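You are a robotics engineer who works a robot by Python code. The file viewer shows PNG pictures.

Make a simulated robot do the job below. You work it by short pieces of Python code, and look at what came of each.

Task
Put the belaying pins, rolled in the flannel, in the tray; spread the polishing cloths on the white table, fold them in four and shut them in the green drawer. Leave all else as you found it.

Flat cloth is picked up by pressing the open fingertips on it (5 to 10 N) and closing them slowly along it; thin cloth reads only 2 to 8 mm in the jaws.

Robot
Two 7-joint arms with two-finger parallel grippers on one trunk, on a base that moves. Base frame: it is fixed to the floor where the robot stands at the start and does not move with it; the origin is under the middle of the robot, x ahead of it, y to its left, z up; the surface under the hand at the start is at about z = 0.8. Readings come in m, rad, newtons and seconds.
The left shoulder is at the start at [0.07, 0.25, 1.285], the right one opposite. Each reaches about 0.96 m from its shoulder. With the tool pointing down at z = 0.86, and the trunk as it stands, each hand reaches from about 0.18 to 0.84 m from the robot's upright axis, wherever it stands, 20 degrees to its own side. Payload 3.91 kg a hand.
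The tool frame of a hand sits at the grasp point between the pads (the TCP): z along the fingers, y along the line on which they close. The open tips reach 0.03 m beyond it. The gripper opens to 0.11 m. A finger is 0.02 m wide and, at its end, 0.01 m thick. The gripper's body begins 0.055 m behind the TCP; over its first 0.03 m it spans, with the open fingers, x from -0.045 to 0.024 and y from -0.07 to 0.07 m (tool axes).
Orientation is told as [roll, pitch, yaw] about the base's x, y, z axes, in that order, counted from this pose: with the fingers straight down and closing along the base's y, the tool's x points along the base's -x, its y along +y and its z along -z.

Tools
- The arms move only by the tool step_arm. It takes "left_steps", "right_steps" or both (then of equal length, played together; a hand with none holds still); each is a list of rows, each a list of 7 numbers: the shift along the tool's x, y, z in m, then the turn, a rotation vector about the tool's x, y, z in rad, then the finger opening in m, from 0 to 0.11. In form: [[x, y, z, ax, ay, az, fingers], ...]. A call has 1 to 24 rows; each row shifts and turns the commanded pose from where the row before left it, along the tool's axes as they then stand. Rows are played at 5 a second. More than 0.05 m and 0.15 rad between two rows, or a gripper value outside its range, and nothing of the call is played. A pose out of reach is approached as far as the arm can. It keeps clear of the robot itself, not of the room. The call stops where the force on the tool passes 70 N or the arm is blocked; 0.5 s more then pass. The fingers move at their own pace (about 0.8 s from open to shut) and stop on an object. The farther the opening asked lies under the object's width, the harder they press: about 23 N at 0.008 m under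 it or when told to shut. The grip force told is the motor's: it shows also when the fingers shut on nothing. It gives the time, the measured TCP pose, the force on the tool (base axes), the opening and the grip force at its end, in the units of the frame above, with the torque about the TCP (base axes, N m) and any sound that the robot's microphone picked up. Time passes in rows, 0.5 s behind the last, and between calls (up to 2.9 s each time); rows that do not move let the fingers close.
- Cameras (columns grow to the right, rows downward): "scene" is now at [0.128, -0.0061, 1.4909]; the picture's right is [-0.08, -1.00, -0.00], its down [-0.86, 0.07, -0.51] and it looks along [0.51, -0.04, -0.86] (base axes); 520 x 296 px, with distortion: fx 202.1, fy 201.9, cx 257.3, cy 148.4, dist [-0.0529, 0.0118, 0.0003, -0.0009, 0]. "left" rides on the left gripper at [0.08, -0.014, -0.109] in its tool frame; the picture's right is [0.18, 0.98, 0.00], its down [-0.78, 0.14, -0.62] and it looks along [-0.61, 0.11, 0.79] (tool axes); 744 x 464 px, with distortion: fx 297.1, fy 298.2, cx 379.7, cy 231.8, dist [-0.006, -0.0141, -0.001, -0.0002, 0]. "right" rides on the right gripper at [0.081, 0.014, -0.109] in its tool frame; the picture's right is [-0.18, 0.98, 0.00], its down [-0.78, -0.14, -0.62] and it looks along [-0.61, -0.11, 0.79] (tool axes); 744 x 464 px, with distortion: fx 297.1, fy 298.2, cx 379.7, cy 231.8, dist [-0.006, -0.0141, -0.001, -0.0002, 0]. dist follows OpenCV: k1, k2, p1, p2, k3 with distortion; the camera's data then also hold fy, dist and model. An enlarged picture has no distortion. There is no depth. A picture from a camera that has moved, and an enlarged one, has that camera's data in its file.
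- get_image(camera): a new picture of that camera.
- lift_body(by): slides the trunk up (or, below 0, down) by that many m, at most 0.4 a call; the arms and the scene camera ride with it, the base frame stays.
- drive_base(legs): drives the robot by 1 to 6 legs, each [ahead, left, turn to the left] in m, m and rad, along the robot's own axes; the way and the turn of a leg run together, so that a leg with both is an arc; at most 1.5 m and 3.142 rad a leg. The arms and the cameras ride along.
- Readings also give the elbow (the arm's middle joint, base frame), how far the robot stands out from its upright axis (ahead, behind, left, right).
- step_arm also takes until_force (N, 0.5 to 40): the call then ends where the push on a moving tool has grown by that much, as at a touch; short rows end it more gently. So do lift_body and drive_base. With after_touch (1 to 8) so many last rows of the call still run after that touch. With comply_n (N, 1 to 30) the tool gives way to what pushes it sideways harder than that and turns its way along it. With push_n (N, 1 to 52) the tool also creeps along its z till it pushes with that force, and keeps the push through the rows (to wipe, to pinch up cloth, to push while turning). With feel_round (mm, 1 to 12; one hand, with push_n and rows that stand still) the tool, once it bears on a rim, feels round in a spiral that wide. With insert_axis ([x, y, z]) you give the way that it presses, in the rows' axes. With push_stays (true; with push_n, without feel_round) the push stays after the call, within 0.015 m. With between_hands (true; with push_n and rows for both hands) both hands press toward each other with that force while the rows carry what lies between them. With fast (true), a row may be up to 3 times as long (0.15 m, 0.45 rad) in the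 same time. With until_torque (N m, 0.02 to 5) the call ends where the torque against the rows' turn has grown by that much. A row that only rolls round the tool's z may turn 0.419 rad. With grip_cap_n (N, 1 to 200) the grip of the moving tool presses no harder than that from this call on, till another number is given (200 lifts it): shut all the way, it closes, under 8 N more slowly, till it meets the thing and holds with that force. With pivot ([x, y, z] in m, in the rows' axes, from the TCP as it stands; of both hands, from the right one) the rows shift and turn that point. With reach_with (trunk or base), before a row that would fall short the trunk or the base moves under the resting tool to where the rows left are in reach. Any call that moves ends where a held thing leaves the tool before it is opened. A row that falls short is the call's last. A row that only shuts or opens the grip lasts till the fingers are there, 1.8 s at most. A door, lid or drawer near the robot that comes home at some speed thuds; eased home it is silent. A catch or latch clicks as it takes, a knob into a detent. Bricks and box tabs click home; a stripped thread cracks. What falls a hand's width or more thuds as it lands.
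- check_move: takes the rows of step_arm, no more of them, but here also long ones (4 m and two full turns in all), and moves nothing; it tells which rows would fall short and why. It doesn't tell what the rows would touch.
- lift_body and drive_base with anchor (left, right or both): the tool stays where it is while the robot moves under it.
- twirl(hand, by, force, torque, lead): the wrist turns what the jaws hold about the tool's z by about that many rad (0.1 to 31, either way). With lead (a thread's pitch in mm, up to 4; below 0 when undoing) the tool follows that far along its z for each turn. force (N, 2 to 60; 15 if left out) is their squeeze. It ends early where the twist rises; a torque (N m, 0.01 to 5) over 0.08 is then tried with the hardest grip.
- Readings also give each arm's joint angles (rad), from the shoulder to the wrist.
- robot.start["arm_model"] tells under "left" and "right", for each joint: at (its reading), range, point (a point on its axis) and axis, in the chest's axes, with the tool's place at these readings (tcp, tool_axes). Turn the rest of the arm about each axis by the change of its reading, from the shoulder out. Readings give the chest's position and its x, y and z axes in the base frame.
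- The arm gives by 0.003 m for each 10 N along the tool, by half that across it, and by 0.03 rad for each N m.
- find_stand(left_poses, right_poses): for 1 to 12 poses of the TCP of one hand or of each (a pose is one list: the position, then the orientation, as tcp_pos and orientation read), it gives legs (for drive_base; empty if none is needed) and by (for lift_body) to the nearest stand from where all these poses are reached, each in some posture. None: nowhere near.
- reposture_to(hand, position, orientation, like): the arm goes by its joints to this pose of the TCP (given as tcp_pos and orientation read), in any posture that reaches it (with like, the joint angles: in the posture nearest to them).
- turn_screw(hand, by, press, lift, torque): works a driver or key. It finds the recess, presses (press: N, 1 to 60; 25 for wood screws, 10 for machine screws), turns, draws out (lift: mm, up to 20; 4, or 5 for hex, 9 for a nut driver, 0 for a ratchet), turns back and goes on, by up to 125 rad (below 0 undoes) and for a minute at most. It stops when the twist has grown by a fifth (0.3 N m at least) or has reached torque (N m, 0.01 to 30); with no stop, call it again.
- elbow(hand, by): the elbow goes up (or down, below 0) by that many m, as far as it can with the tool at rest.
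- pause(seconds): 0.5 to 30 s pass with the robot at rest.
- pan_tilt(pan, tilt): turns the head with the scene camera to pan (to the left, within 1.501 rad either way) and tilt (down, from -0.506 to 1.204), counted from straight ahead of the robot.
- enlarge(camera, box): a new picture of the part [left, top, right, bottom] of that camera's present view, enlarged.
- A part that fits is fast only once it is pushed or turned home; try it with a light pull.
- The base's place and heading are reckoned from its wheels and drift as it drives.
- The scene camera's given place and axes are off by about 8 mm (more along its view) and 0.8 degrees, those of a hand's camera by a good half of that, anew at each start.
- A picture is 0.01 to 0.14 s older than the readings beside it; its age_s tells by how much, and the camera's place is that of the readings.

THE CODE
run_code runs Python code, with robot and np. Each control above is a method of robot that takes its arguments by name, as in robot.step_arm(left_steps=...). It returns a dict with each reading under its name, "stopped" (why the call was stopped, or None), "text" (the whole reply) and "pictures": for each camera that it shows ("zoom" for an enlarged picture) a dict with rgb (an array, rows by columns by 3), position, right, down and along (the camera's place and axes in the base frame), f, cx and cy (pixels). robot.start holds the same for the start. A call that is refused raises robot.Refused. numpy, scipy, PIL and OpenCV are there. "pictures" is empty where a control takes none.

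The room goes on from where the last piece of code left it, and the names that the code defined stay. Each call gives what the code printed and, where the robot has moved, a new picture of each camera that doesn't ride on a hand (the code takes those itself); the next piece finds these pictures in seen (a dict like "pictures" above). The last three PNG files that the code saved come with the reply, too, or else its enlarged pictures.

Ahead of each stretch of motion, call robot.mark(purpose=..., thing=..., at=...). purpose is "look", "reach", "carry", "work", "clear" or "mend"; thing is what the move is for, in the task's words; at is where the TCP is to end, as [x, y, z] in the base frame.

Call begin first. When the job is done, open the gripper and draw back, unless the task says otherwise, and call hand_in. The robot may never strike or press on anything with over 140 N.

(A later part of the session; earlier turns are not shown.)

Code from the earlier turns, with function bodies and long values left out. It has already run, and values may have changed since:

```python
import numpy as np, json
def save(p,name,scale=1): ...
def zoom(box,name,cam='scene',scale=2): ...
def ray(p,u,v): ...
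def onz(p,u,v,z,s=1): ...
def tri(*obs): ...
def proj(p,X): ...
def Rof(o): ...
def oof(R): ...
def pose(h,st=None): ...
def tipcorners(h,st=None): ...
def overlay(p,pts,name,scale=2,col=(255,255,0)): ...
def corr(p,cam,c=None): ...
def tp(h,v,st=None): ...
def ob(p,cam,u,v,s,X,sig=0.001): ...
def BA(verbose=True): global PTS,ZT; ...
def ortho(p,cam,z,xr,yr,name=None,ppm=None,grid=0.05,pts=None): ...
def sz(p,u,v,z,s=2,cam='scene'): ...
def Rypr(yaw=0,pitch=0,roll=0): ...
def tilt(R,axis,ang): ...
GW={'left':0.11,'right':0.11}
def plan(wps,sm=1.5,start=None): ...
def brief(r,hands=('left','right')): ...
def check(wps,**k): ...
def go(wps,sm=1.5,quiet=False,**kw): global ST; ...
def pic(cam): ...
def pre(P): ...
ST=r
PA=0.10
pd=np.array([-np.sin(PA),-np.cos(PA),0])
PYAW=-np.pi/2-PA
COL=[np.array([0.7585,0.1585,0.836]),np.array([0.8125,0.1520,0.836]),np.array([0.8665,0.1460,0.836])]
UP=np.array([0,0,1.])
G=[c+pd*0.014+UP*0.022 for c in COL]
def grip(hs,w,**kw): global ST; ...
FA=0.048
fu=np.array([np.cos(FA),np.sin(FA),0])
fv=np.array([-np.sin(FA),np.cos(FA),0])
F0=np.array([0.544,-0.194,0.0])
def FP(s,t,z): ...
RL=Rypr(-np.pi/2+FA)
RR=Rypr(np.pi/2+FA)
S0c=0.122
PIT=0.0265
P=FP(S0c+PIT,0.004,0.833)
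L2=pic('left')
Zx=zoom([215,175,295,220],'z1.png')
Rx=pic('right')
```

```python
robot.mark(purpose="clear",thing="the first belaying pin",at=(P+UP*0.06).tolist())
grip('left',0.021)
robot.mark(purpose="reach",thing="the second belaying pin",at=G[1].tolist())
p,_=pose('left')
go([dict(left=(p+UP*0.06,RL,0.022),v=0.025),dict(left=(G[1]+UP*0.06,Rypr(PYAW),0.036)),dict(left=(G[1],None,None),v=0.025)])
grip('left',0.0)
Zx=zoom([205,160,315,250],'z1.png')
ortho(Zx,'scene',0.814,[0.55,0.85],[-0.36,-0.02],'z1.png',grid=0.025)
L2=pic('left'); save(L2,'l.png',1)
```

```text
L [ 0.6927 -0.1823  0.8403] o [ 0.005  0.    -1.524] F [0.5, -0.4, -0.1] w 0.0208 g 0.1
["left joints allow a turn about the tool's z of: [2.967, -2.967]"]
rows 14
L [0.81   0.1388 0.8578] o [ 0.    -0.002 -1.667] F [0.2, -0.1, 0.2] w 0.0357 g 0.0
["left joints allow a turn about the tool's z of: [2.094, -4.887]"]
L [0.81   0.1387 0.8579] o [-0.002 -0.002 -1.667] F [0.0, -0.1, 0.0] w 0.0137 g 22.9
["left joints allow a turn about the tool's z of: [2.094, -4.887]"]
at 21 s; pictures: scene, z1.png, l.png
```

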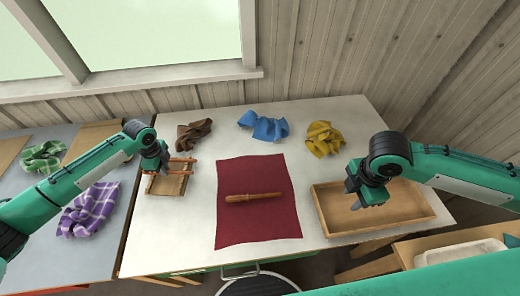

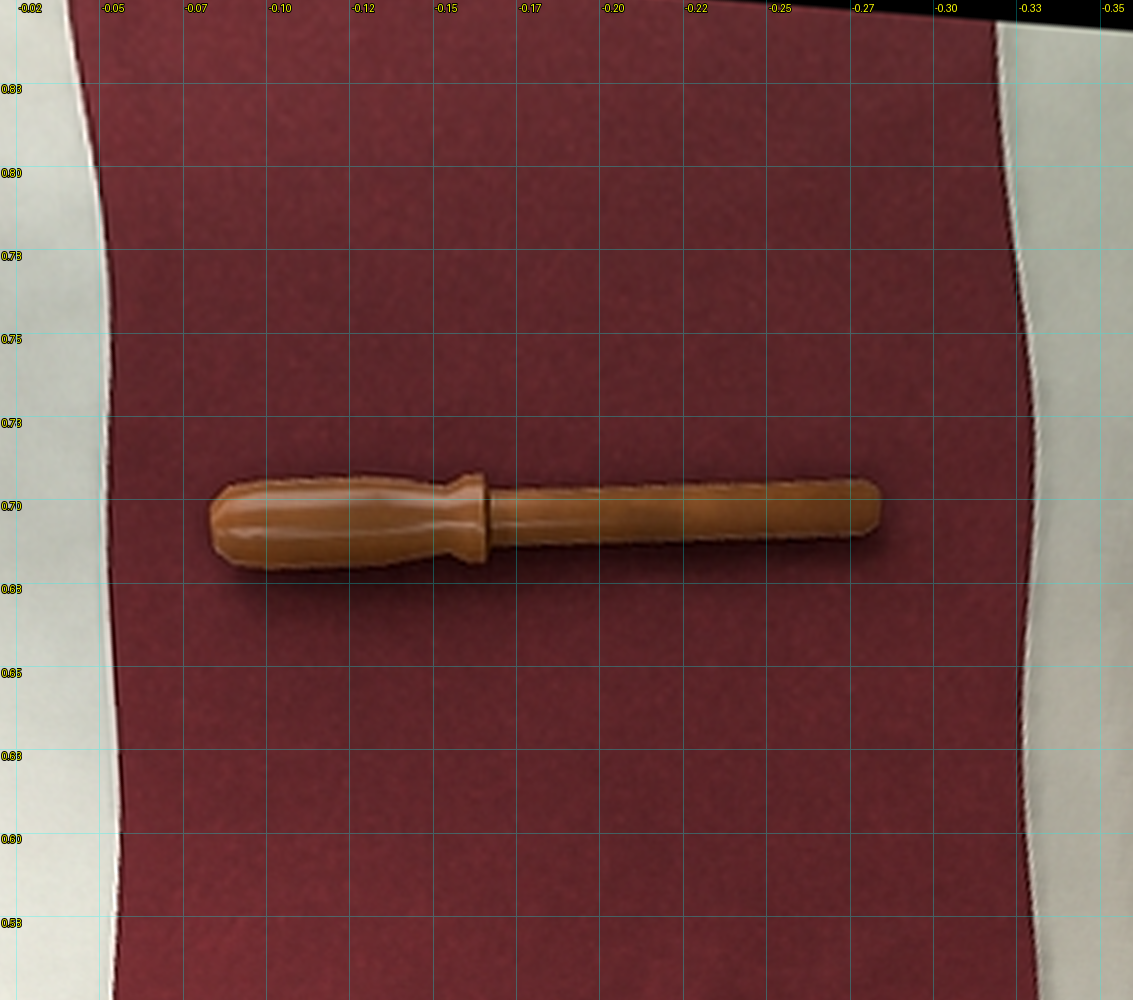

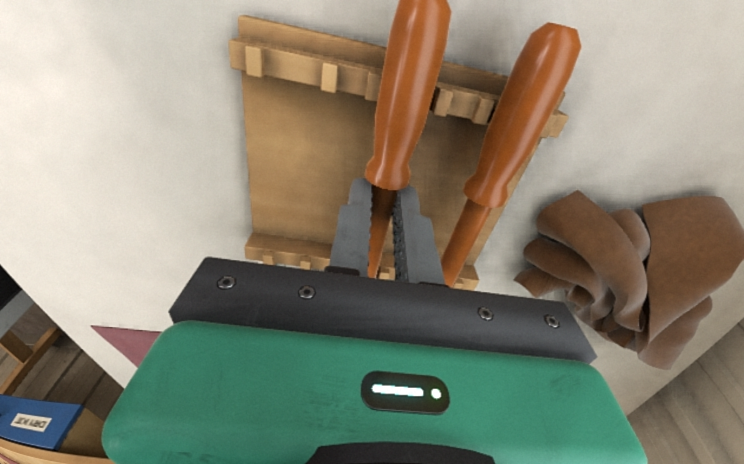

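```python
PIT=0.0275
def layPin(i,s,nm):
    P=FP(s,0.004,0.839)
    robot.mark(purpose="carry",thing=nm,at=P.tolist())
    go([dict(left=(G[i]+UP*0.06,None,0),v=0.03),dict(left=(P+UP*0.07,RL,0)),dict(left=(P+UP*0.025,RL,0),v=0.025),dict(left=(P+UP*0.001,RL,0),v=0.012)])
    return P
P=layPin(1,0.1485-PIT,"the second belaying pin")
L2=pic('left'); save(L2,'l.png',1)
```

```text
rows 16
L [ 0.6643 -0.1846  0.8396] o [-0.001  0.004 -1.529] F [0.4, -0.2, 0.8] w 0.0137 g 23.1
["left joints allow a turn about the tool's z of: [3.142, -3.316]"]
at 25 s; pictures: scene, l.png
```

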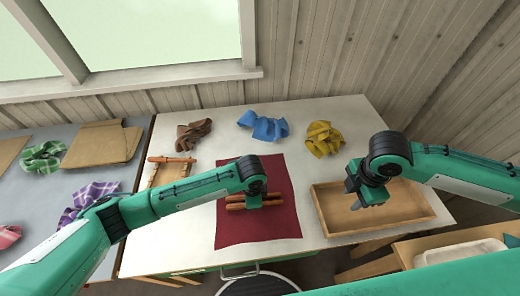

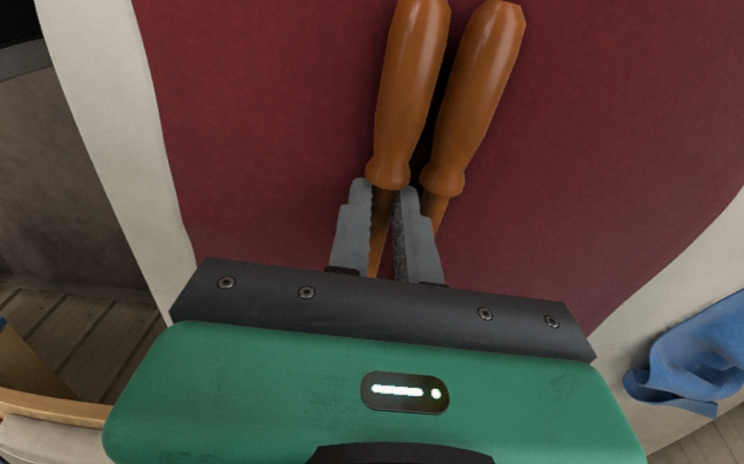

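```python
robot.mark(purpose="clear",thing="the second belaying pin",at=(P+UP*0.06).tolist())
grip('left',0.0195)
robot.mark(purpose="reach",thing="the third belaying pin",at=G[2].tolist())
p,_=pose('left')
go([dict(left=(p+UP*0.025,RL,0.0195),v=0.015),dict(left=(p+UP*0.065,RL,0.022),v=0.03),dict(left=(G[2]+UP*0.06,Rypr(PYAW),0.034)),dict(left=(G[2],None,None),v=0.025)])
grip('left',0.0)
Zx=zoom([205,160,315,250],'z1.png')
ortho(Zx,'scene',0.814,[0.55,0.85],[-0.36,-0.02],'z1.png',grid=0.025)
L2=pic('left'); save(L2,'l.png',1)
```

```text
L [ 0.6648 -0.1842  0.8393] o [-0.004  0.003 -1.52 ] F [0.2, 0.0, 0.0] w 0.0197 g 0.0
["left joints allow a turn about the tool's z of: [3.142, -3.316]"]
rows 16
L [0.8659 0.131  0.8588] o [-0.002  0.    -1.674] F [0.2, -0.3, 0.2] w 0.0347 g 0.1
["left joints allow a turn about the tool's z of: [1.92, -5.061]"]
L [0.8659 0.1314 0.8588] o [ 0.002  0.    -1.675] F [0.4, -0.1, 0.2] w 0.0137 g 23.1
["left joints allow a turn about the tool's z of: [1.92, -5.061]"]
at 30 s; pictures: scene, z1.png, l.png
```

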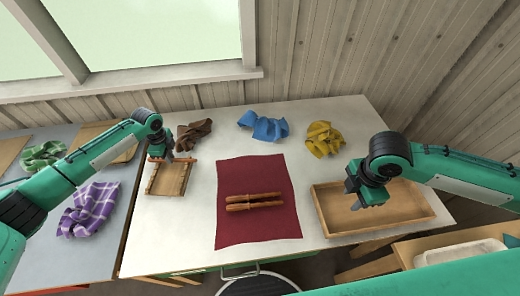

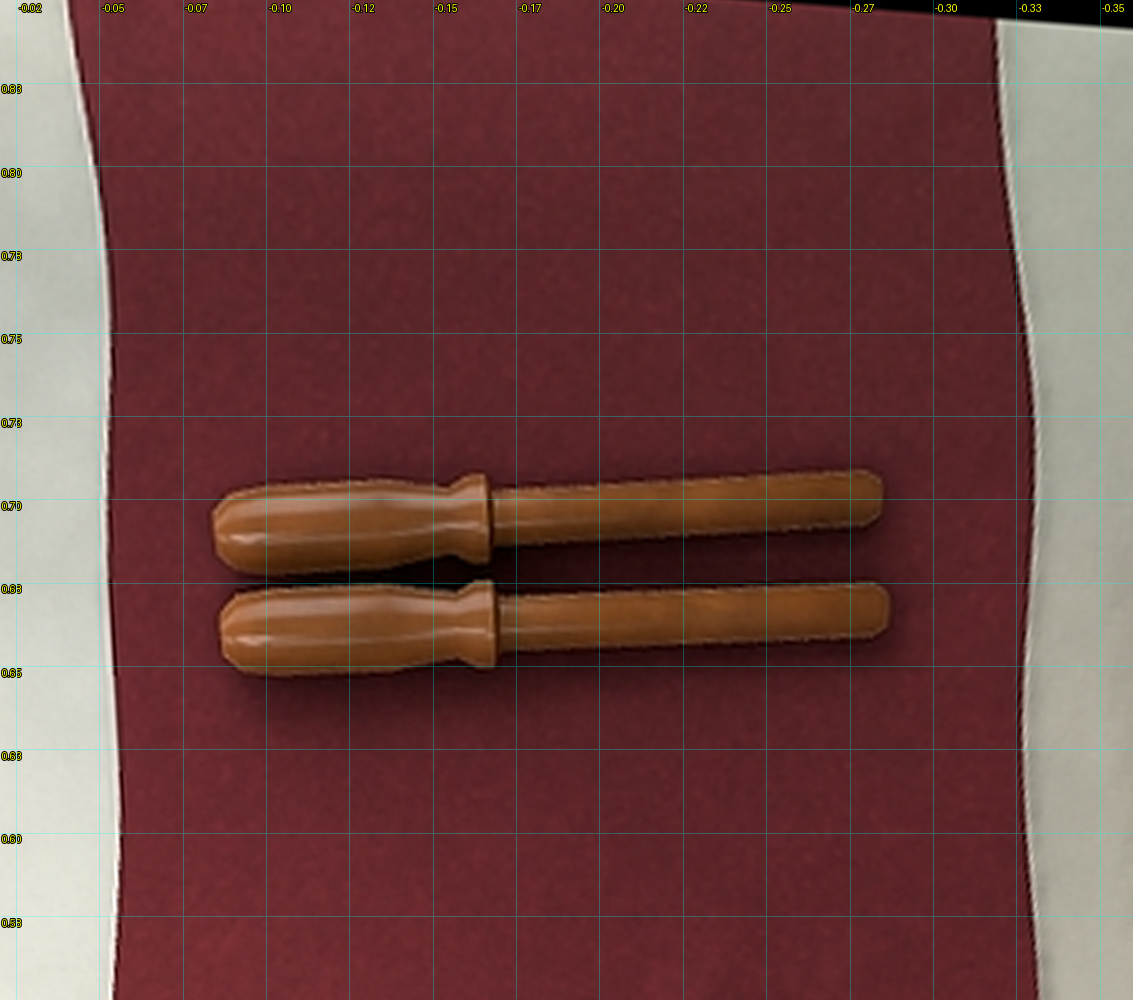

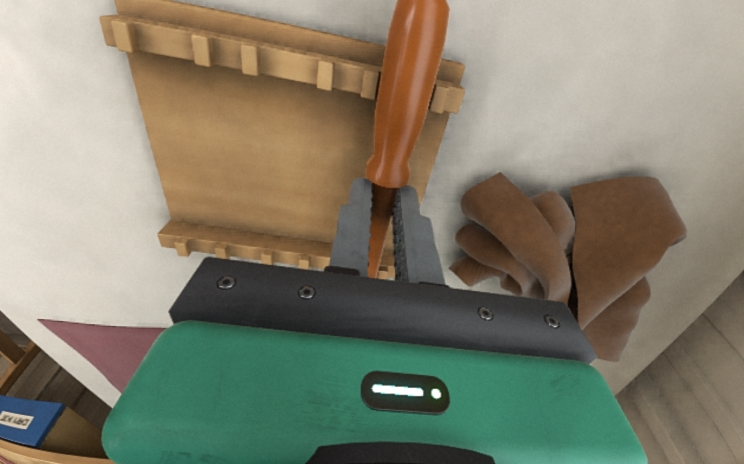

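```python
P=layPin(2,0.0925,"the third belaying pin")
robot.mark(purpose="clear",thing="the third belaying pin",at=(P+UP*0.06).tolist())
grip('left',0.0185)
L2=pic('left'); save(L2,'l.png',1)
```

```text
rows 16
L [ 0.6366 -0.1863  0.8405] o [ 0.     0.    -1.527] F [-0.4, -0.9, 3.3] w 0.0137 g 22.8
["left joints allow a turn about the tool's z of: [3.316, -3.665]"]
L [ 0.6367 -0.186   0.8396] o [-0.002  0.001 -1.517] F [0.1, -0.3, 0.5] w 0.0187 g 0.1
["left joints allow a turn about the tool's z of: [3.316, -3.665]"]
at 34 s; pictures: scene, l.png
```

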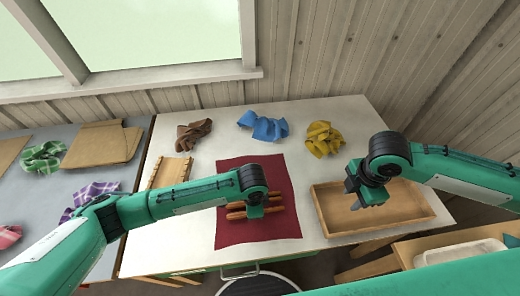

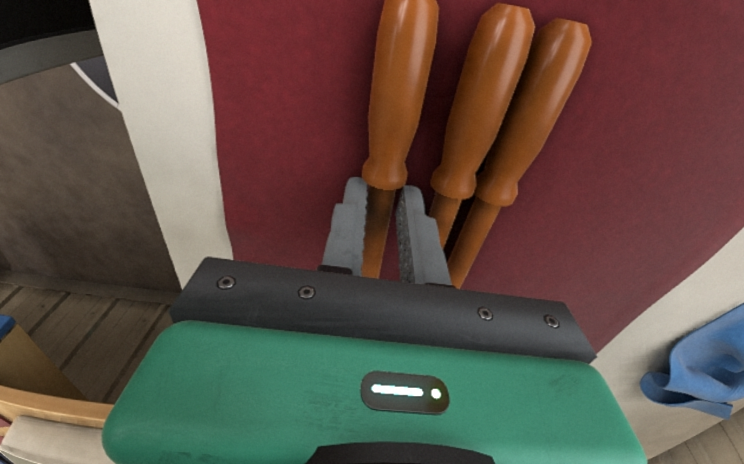

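```python
OW=0.03
sE=-0.002+0.001+0.01+OW/2
PL=FP(sE,0.095,0.838); PR=FP(sE,-0.095,0.838)
robot.mark(purpose="reach",thing="the flannel's near edge",at=PL.tolist())
p,_=pose('left')
wps=[dict(left=(p+UP*0.025,RL,0.0185),right=([0.59,-0.43,0.97],RR,OW),v=0.015),
     dict(left=(p+UP*0.055+[-0.005,0.005,0],RL,0.02),right=([0.58,-0.38,0.94],RR,OW),v=0.035),
     dict(left=(PL+UP*0.04,RL,OW),right=(PR+UP*0.04,RR,OW)),dict(left=(PL,RL,OW),right=(PR,RR,OW),v=0.02)]
check(wps); go(wps)
def press(hs,F=7,n=5):
    global ST
    hs=[hs] if isinstance(hs,str) else hs
    r=robot.step_arm(**{h+'_steps':[[0,0,0,0,0,0,GW[h]]]*n for h in hs},push_n=F); ST=r; brief(r,hs); return r
r=press(['left','right'])
La=pic('left'); save(La,'l.png',1); Ra=pic('right'); save(Ra,'r.png',1)
```

```text
rows 10
every row is in reach
rows 10
L [ 0.5634 -0.0968  0.8371] o [ 0.     0.    -1.525] F [0.1, -0.2, 0.4] w 0.0288 g 0.0
R [ 0.5721 -0.2876  0.838 ] o [0.002 0.    1.621] F [0.1, -0.2, -0.2] w 0.0302 g 0.1
["left joints allow a turn about the tool's z of: [3.665, -4.189]", "right joints allow a turn about the tool's z of: [3.84, -3.491]"]
L [ 0.5641 -0.097   0.831 ] o [ 0.    -0.002 -1.527] F [1.1, 1.4, 11.5] w 0.0286 g 0.0
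R [ 0.5721 -0.2872  0.8326] o [0.002 0.    1.62 ] F [0.7, -0.6, 7.7] w 0.0302 g 0.1
["left joints allow a turn about the tool's z of: [3.665, -4.189]", "right joints allow a turn about the tool's z of: [3.84, -3.491]"]
at 37 s; pictures: scene, l.png, r.png
```

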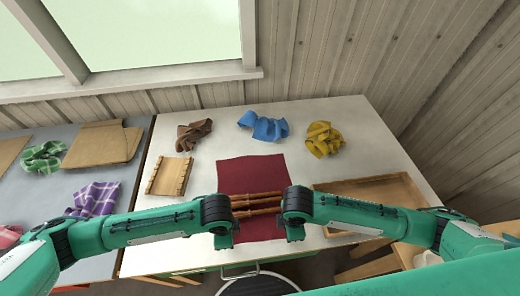

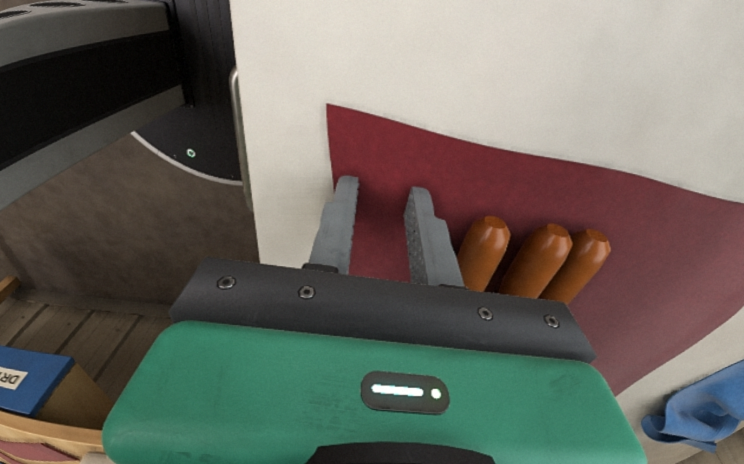

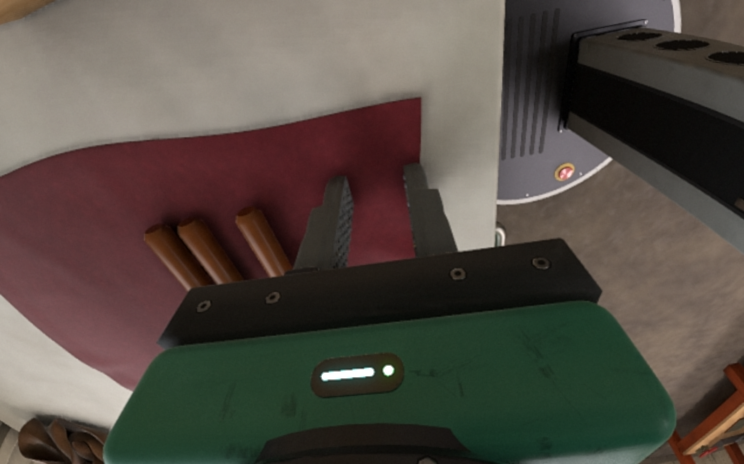

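```python
def pinch(hs,shift=None,F=7,n=6,pre=1,post=2):
    global ST
    hs=[hs] if isinstance(hs,str) else hs
    rows={}
    for h in hs:
        _,R=pose(h); d=R.T@np.array(shift[h] if isinstance(shift,dict) else (shift if shift is not None else [0,0,0]),float)/n; d[2]=0
        rows[h+'_steps']=[[0,0,0,0,0,0,GW[h]]]*pre+[[float(d[0]),float(d[1]),0,0,0,0,float(GW[h]*(1-(i+1)/n))] for i in range(n)]+[[0,0,0,0,0,0,0]]*post
    r=robot.step_arm(**rows,push_n=F); ST=r
    for h in hs: GW[h]=0.
    brief(r,hs); return r
robot.mark(purpose="work",thing="the flannel",at=(PL+fu*0.012).tolist())
r=pinch(['left','right'],shift=fu*0.010)
La=pic('left'); save(La,'l.png',1); Ra=pic('right'); save(Ra,'r.png',1)
Zx=zoom([195,175,325,260],'z1.png')
```

```text
L [ 0.5728 -0.0973  0.831 ] o [-0.002 -0.005 -1.529] F [-1.4, 0.1, 7.2] w 0.0 g 17.9
R [ 0.5815 -0.2868  0.8329] o [ 0.    -0.003  1.623] F [-1.5, -0.1, 6.9] w 0.0023 g 23.1
["left joints allow a turn about the tool's z of: [3.665, -4.189]", "right joints allow a turn about the tool's z of: [3.84, -3.491]"]
at 39 s; pictures: scene, l.png, r.png, z1.png
```

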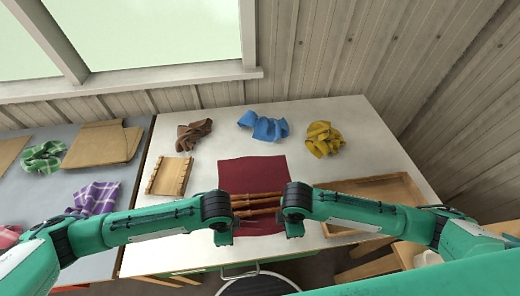

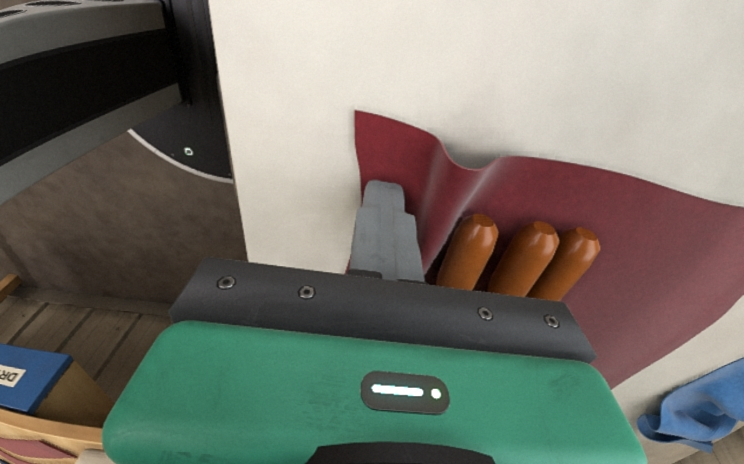

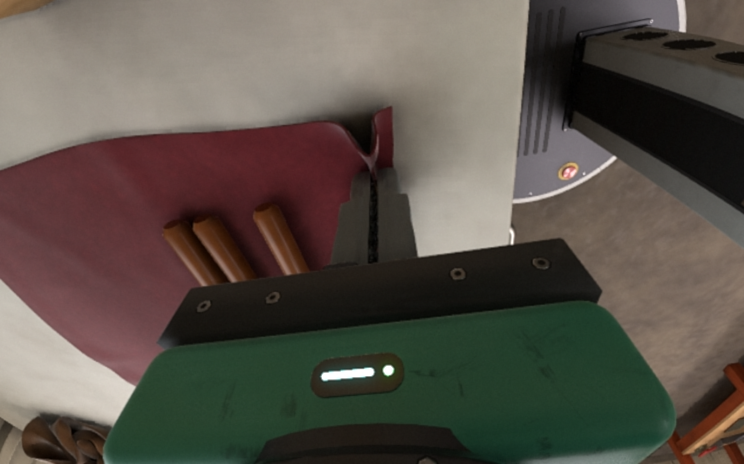

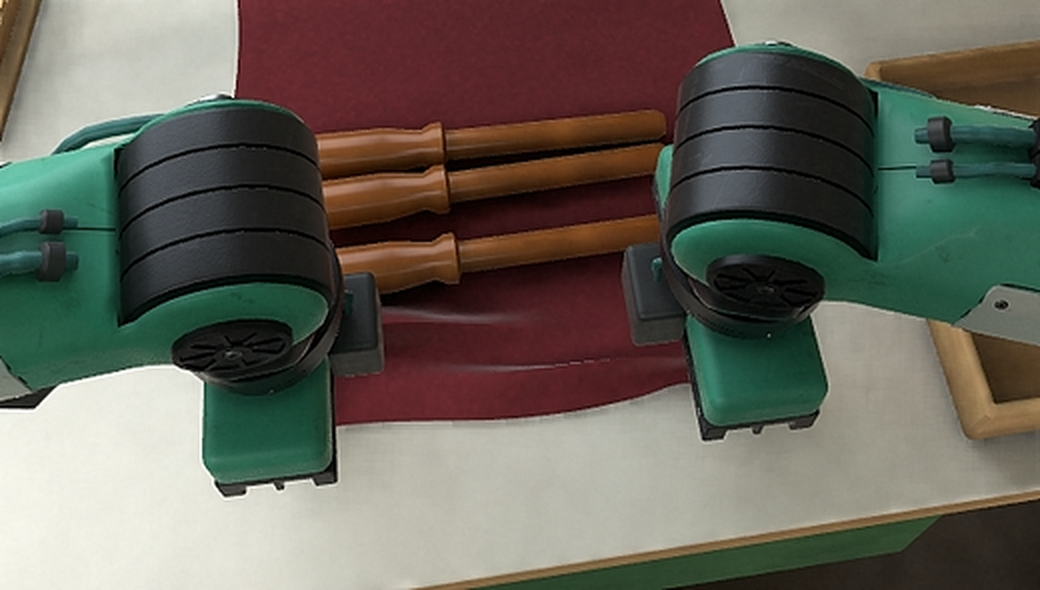

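```python
print(ST['left_moment'],ST['right_moment'])
robot.mark(purpose="mend",thing="the flannel",at=PL.tolist())
_,R=pose('left'); d=R.T@(-fu*0.010)/5
r=robot.step_arm(left_steps=[[float(d[0]),float(d[1]),0,0,0,0,0.03*(i+1)/5] for i in range(5)]+[[0,0,0,0,0,0,0.03]]*3,push_n=7); ST=r; GW['left']=0.03
brief(r); print(r['left_moment'])
La=pic('left'); save(La,'l.png',1)
```

```text
[0.0, 0.11, -0.01] [0.02, 0.12, 0.0]
L [ 0.5649 -0.0975  0.8312] o [ 0.002 -0.005 -1.524] F [2.2, -1.3, 6.6] w 0.0294 g 0.1
R [ 0.5818 -0.2868  0.8329] o [ 0.    -0.003  1.623] F [-1.1, 0.1, 6.9] w 0.0023 g 23.4
["left joints allow a turn about the tool's z of: [3.665, -4.189]"]
[0.01, 0.13, 0.03]
at 41 s; pictures: scene, l.png
```

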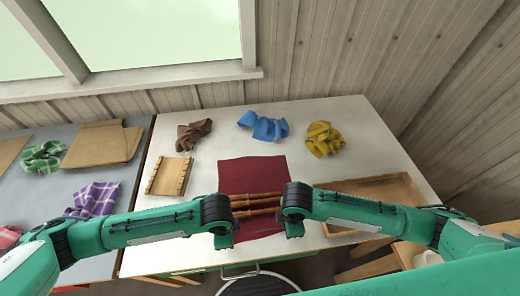

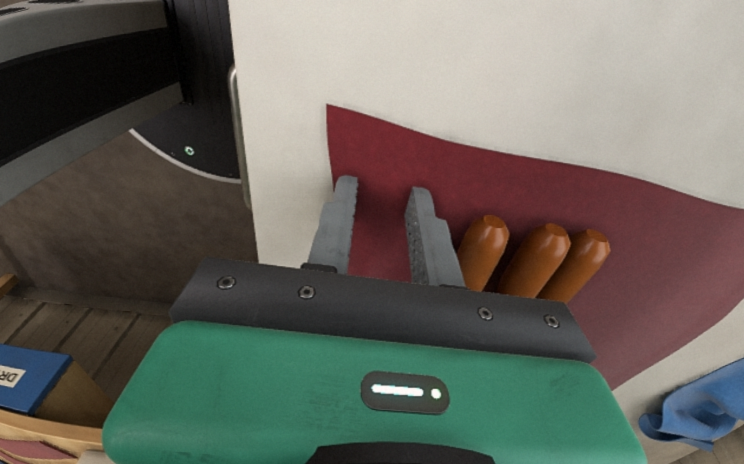

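```python
def nudge(h,rv,F=7,n=3,d=(0,0,0)):
    global ST
    _,R=pose(h); a=R.T@np.array(rv,float); dd=R.T@np.array(d,float)
    r=robot.step_arm(**{h+'_steps':[[*map(float,dd),*map(float,a),GW[h]]]+[[0,0,0,0,0,0,GW[h]]]*n},push_n=F); ST=r; brief(r,[h]); print('M',r[h+'_moment']); return r
r=nudge('left',[0,0.018,0],F=8)
```

```text
L [ 0.5648 -0.0978  0.8311] o [-0.01  -0.005 -1.524] F [1.4, 0.9, 9.7] w 0.0296 g 0.0
["left joints allow a turn about the tool's z of: [3.665, -4.189]"]
M [0.12, -0.08, 0.03]
at 42 s; pictures: scene
```

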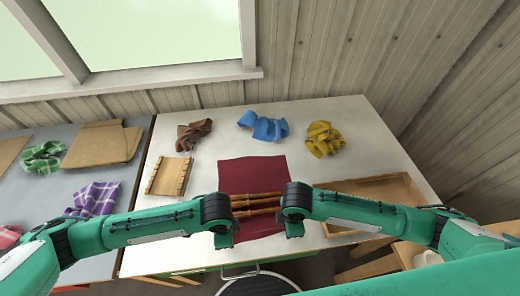

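```python
robot.mark(purpose="work",thing="the flannel",at=(PL+fu*0.01).tolist())
r=pinch('left',shift=fu*0.008,F=9,pre=0); print(r['left_moment'])
La=pic('left'); save(La,'l.png',1)
```

```text
L [ 0.5713 -0.0978  0.8309] o [-0.019 -0.007 -1.527] F [-2.3, -0.9, 9.5] w 0.0021 g 23.2
["left joints allow a turn about the tool's z of: [3.665, -4.189]"]
[0.07, 0.08, 0.0]
at 44 s; pictures: scene, l.png
```

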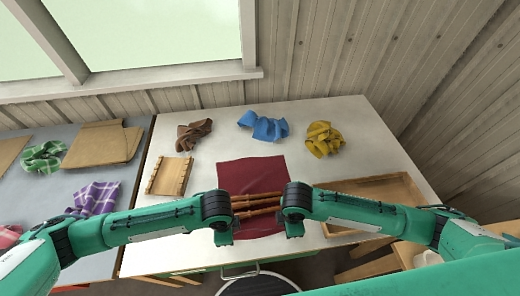

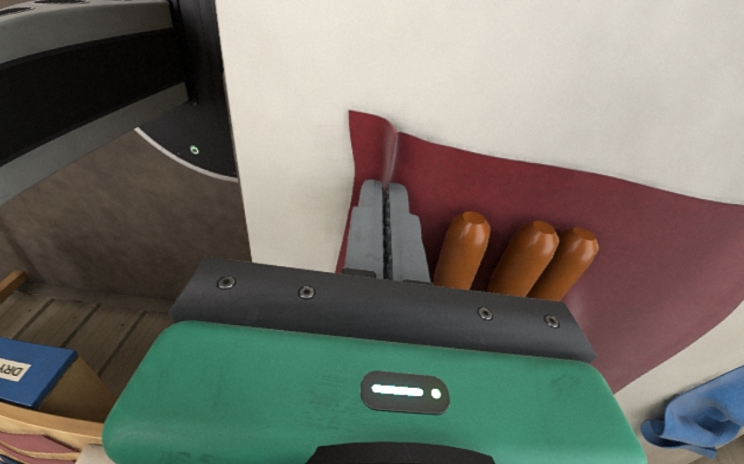

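```python
ZT=0.800
def tipw(tip,R,w): return (np.array(tip,float)-R[:,2]*0.03,R,w)
def both(s,h,ang,w,tl=0.095,tr=-0.095,**k):
    return dict(left=tipw(FP(s,tl,ZT+h),tilt(RL,fv,ang),w),right=tipw(FP(s,tr,ZT+h),tilt(RR,fv,ang),w),**k)
wps=[both(0.038,0.022,0.05,0,v=0.012),both(0.058,0.044,0.2,0,v=0.015),both(0.09,0.052,0.42,0,v=0.015),both(0.12,0.045,0.62,0,v=0.015),both(0.147,0.038,0.75,0,v=0.012)]
check(wps)
robot.mark(purpose="work",thing="the flannel",at=wps[-1]['left'][0].tolist())
go(wps)
La=pic('left'); save(La,'l.png',1); Ra=pic('right'); save(Ra,'r.png',1)
Zx=zoom([195,160,325,245],'z1.png')
```

```text
rows 14
every row is in reach
rows 14
L [ 0.7065 -0.0908  0.8575] o [-0.745  0.005 -1.524] F [0.5, -2.0, -0.2] w 0.0021 g 23.0
R [ 0.7167 -0.2812  0.8575] o [0.749 0.    1.614] F [0.1, 0.7, 0.1] w 0.0021 g 23.2
["left joints allow a turn about the tool's z of: [2.443, -3.491]", "right joints allow a turn about the tool's z of: [3.665, -2.269]"]
at 48 s; pictures: scene, l.png, r.png, z1.png
```

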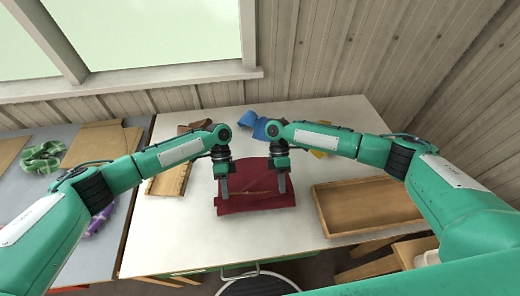

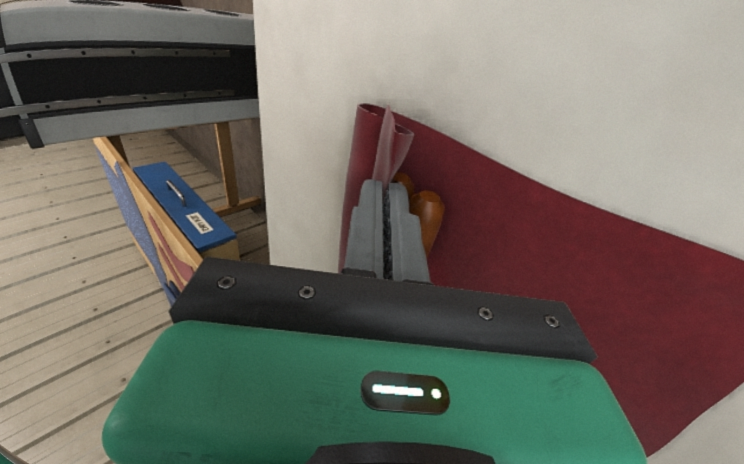

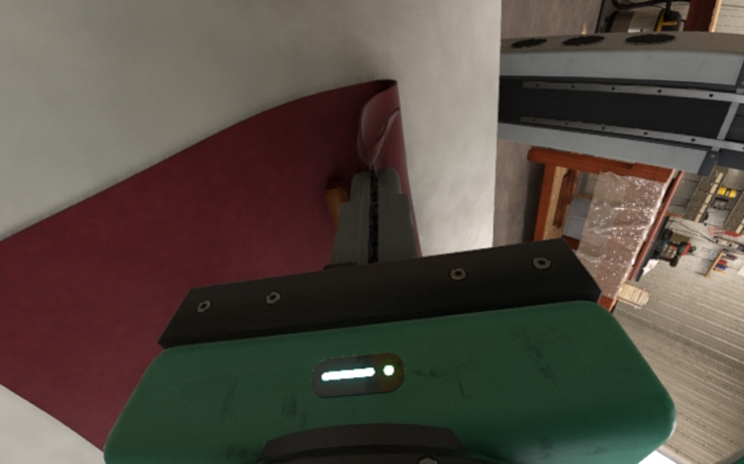

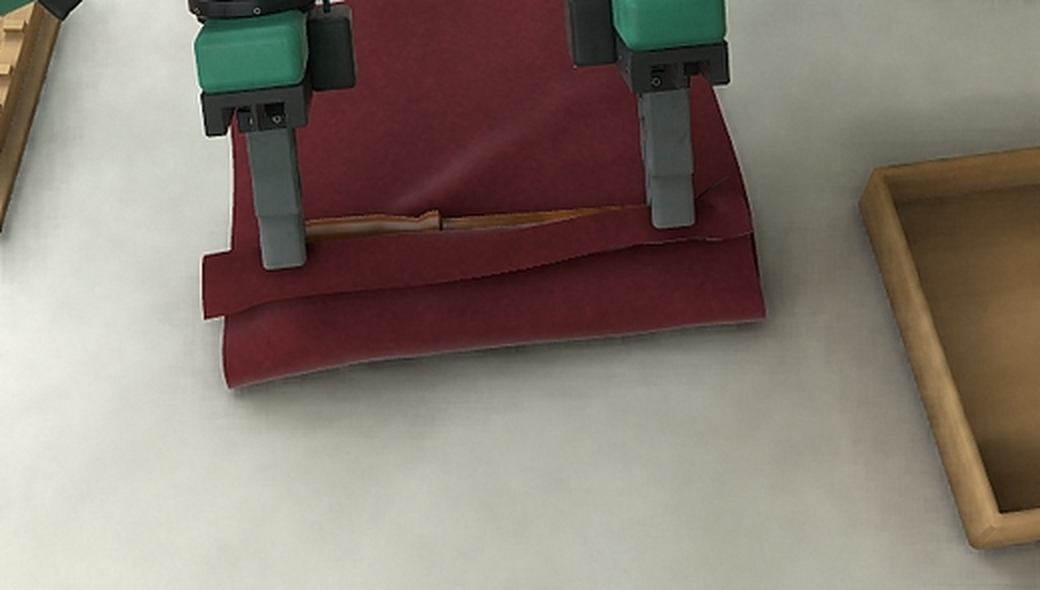

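```python
ortho(Zx,'scene',0.82,[0.58,0.80],[-0.36,-0.02],'z1.png',grid=0.02)
_=zoom([300,70,500,290],'z2.png',cam='left',scale=1)
_=zoom([270,50,470,270],'z3.png',cam='right',scale=1)
```

```text
at 50 s; pictures: z1.png, z2.png, z3.png
```

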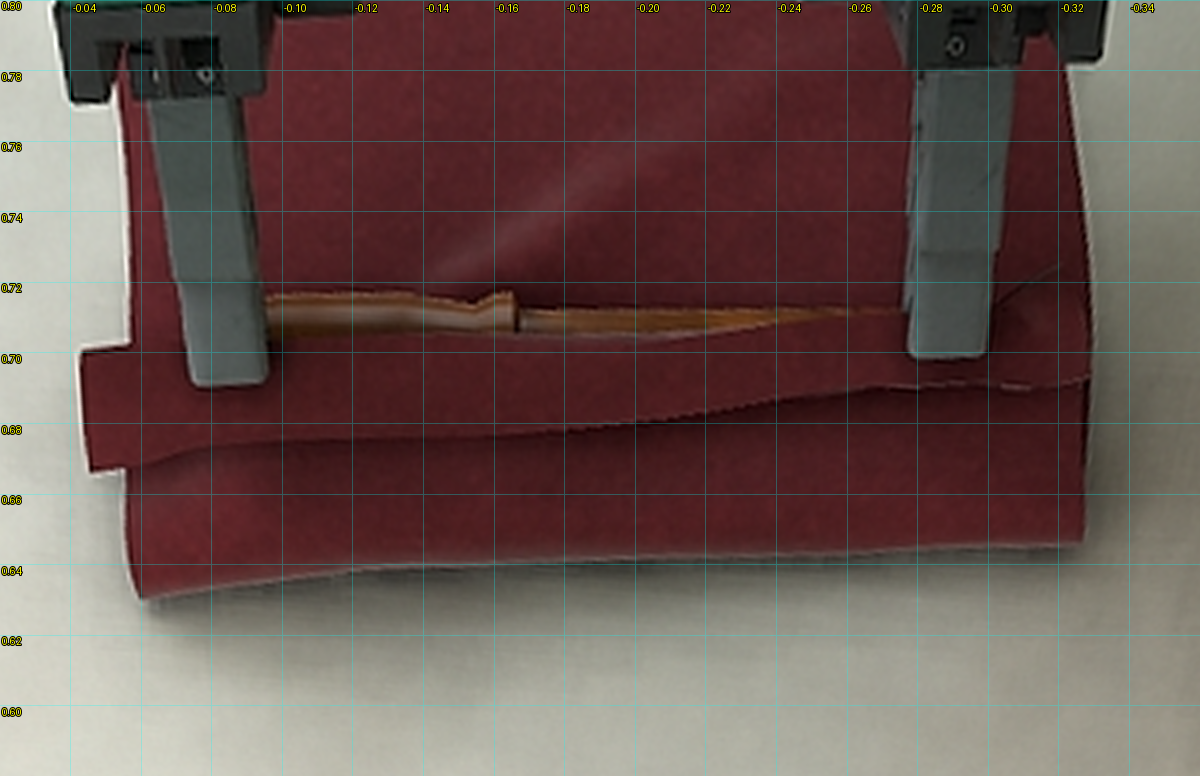

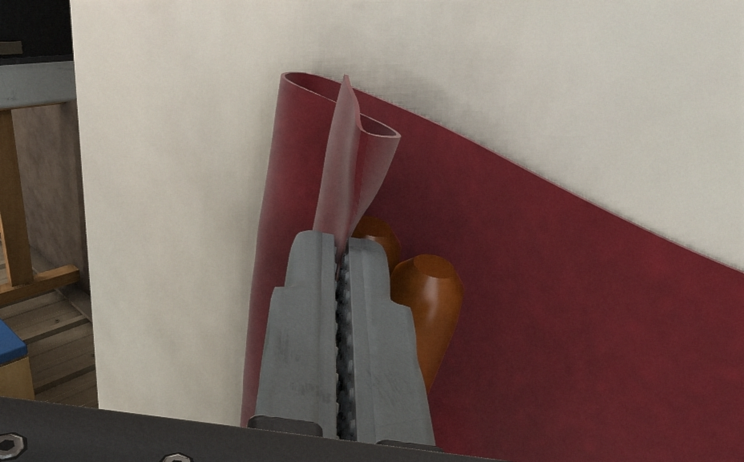

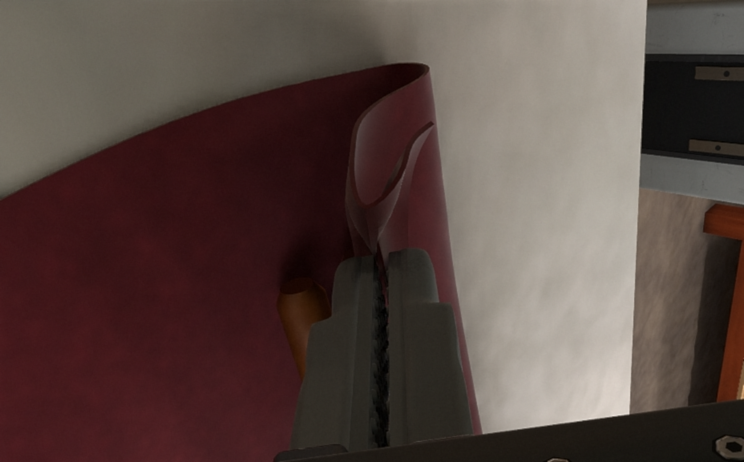

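```python
robot.mark(purpose="work",thing="the flannel",at=both(0.16,0.038,0.75,0)['left'][0].tolist())
go([both(0.162,0.038,0.75,0,v=0.006),both(0.162-0.010*0.73,0.038+0.010*0.68,0.75,0.022,n=4)],sm=1)
robot.mark(purpose="clear",thing="the flannel",at=both(0.24,0.08,0.3,0)['left'][0].tolist())
go([both(0.19,0.062,0.75,0.03,v=0.012),both(0.26,0.07,0.3,0.03,v=0.03)])
La=pic('left'); save(La,'l.png',1); Ra=pic('right'); save(Ra,'r.png',1)
Zx=zoom([195,150,325,235],'z1.png')
```

```text
rows 8
L [ 0.7154 -0.0902  0.8662] o [-0.751  0.    -1.524] F [0.6, -0.1, -0.2] w 0.0223 g 0.1
R [ 0.7232 -0.2809  0.8666] o [0.756 0.007 1.616] F [0.4, -0.9, -0.3] w 0.0225 g 0.1
["left joints allow a turn about the tool's z of: [2.443, -3.491]", "right joints allow a turn about the tool's z of: [3.665, -2.269]"]
rows 9
L [ 0.8081 -0.0862  0.8988] o [-0.304  0.007 -1.52 ] F [0.4, -0.1, -0.1] w 0.0294 g 0.0
R [ 0.8176 -0.276   0.8983] o [0.296 0.    1.623] F [0.2, -0.3, -0.2] w 0.0283 g 0.0
["left joints allow a turn about the tool's z of: [2.443, -3.491]", "right joints allow a turn about the tool's z of: [3.665, -2.269]"]
at 54 s; pictures: scene, l.png, r.png, z1.png
```

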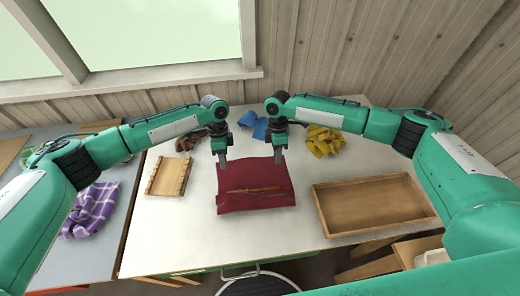

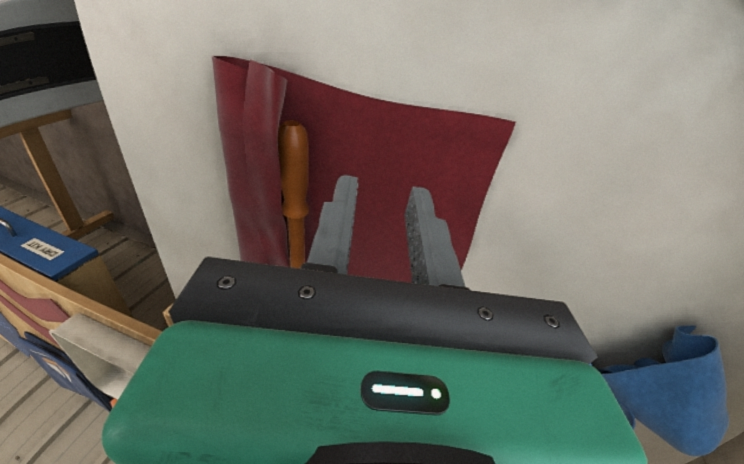

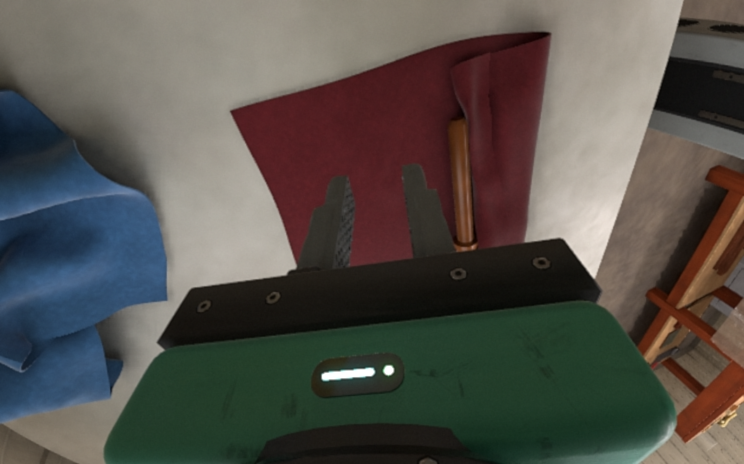

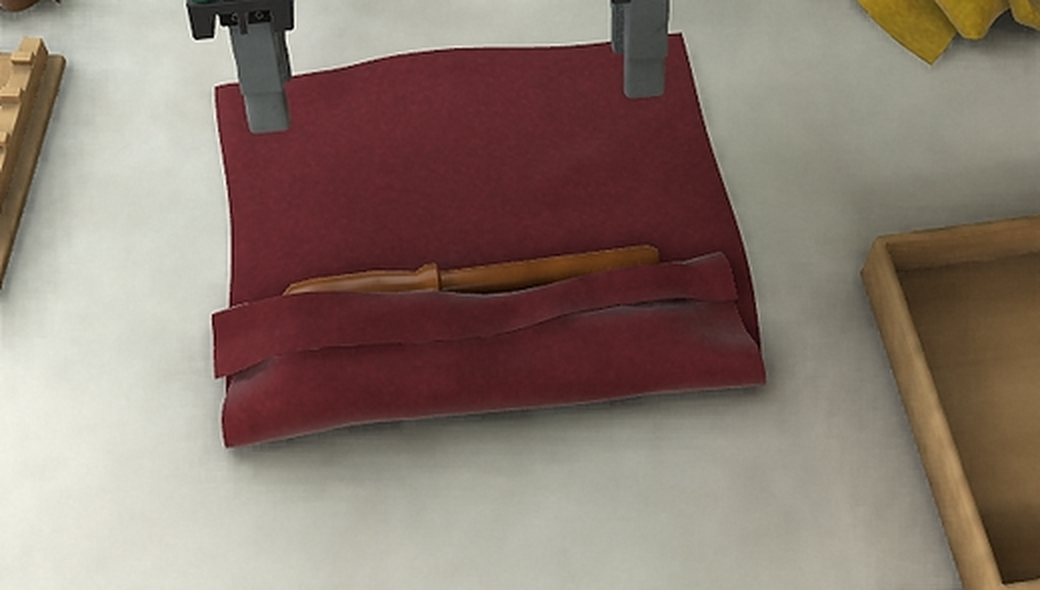

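```python
Lz=zoom([190,40,400,280],'z2.png',cam='left',scale=2)
Rz=zoom([400,20,600,260],'z3.png',cam='right',scale=2)
ortho(Zx,'scene',0.822,[0.60,0.92],[-0.36,-0.02],'z1.png',grid=0.02)
cs=corr(Zx,'scene'); cl=corr(La,'left'); cr=corr(Ra,'right')
print(tri((cs,216,377,2),(cl,247,62)),tri((cs,213,315,2),(cl,286,80)))
print(tri((cs,737,299,2),(cr,492,53)),tri((cs,725,253,2),(cr,450,70)),tri((cs,657,256,2),(cr,457,120)))
print(tri((cs,216,86,2),(cl,515,122)),tri((cs,681,34,2),(cr,231,111)))
```

```text
(array([ 0.6736, -0.0539,  0.8169]), [0.0023, 0.0023]) (array([ 0.7062, -0.0533,  0.822 ]), [0.0045, 0.0045])
(array([ 0.7005, -0.3211,  0.8069]), [0.0016, 0.0016]) (array([ 0.7299, -0.3176,  0.8043]), [0.0041, 0.0041]) (array([ 0.7275, -0.2821,  0.8097]), [0.0017, 0.0017])
(array([ 0.8571, -0.0397,  0.8075]), [0.0003, 0.0003]) (array([ 0.8763, -0.3179,  0.8056]), [0.0018, 0.0018])
at 54 s; pictures: z2.png, z3.png, z1.png
```

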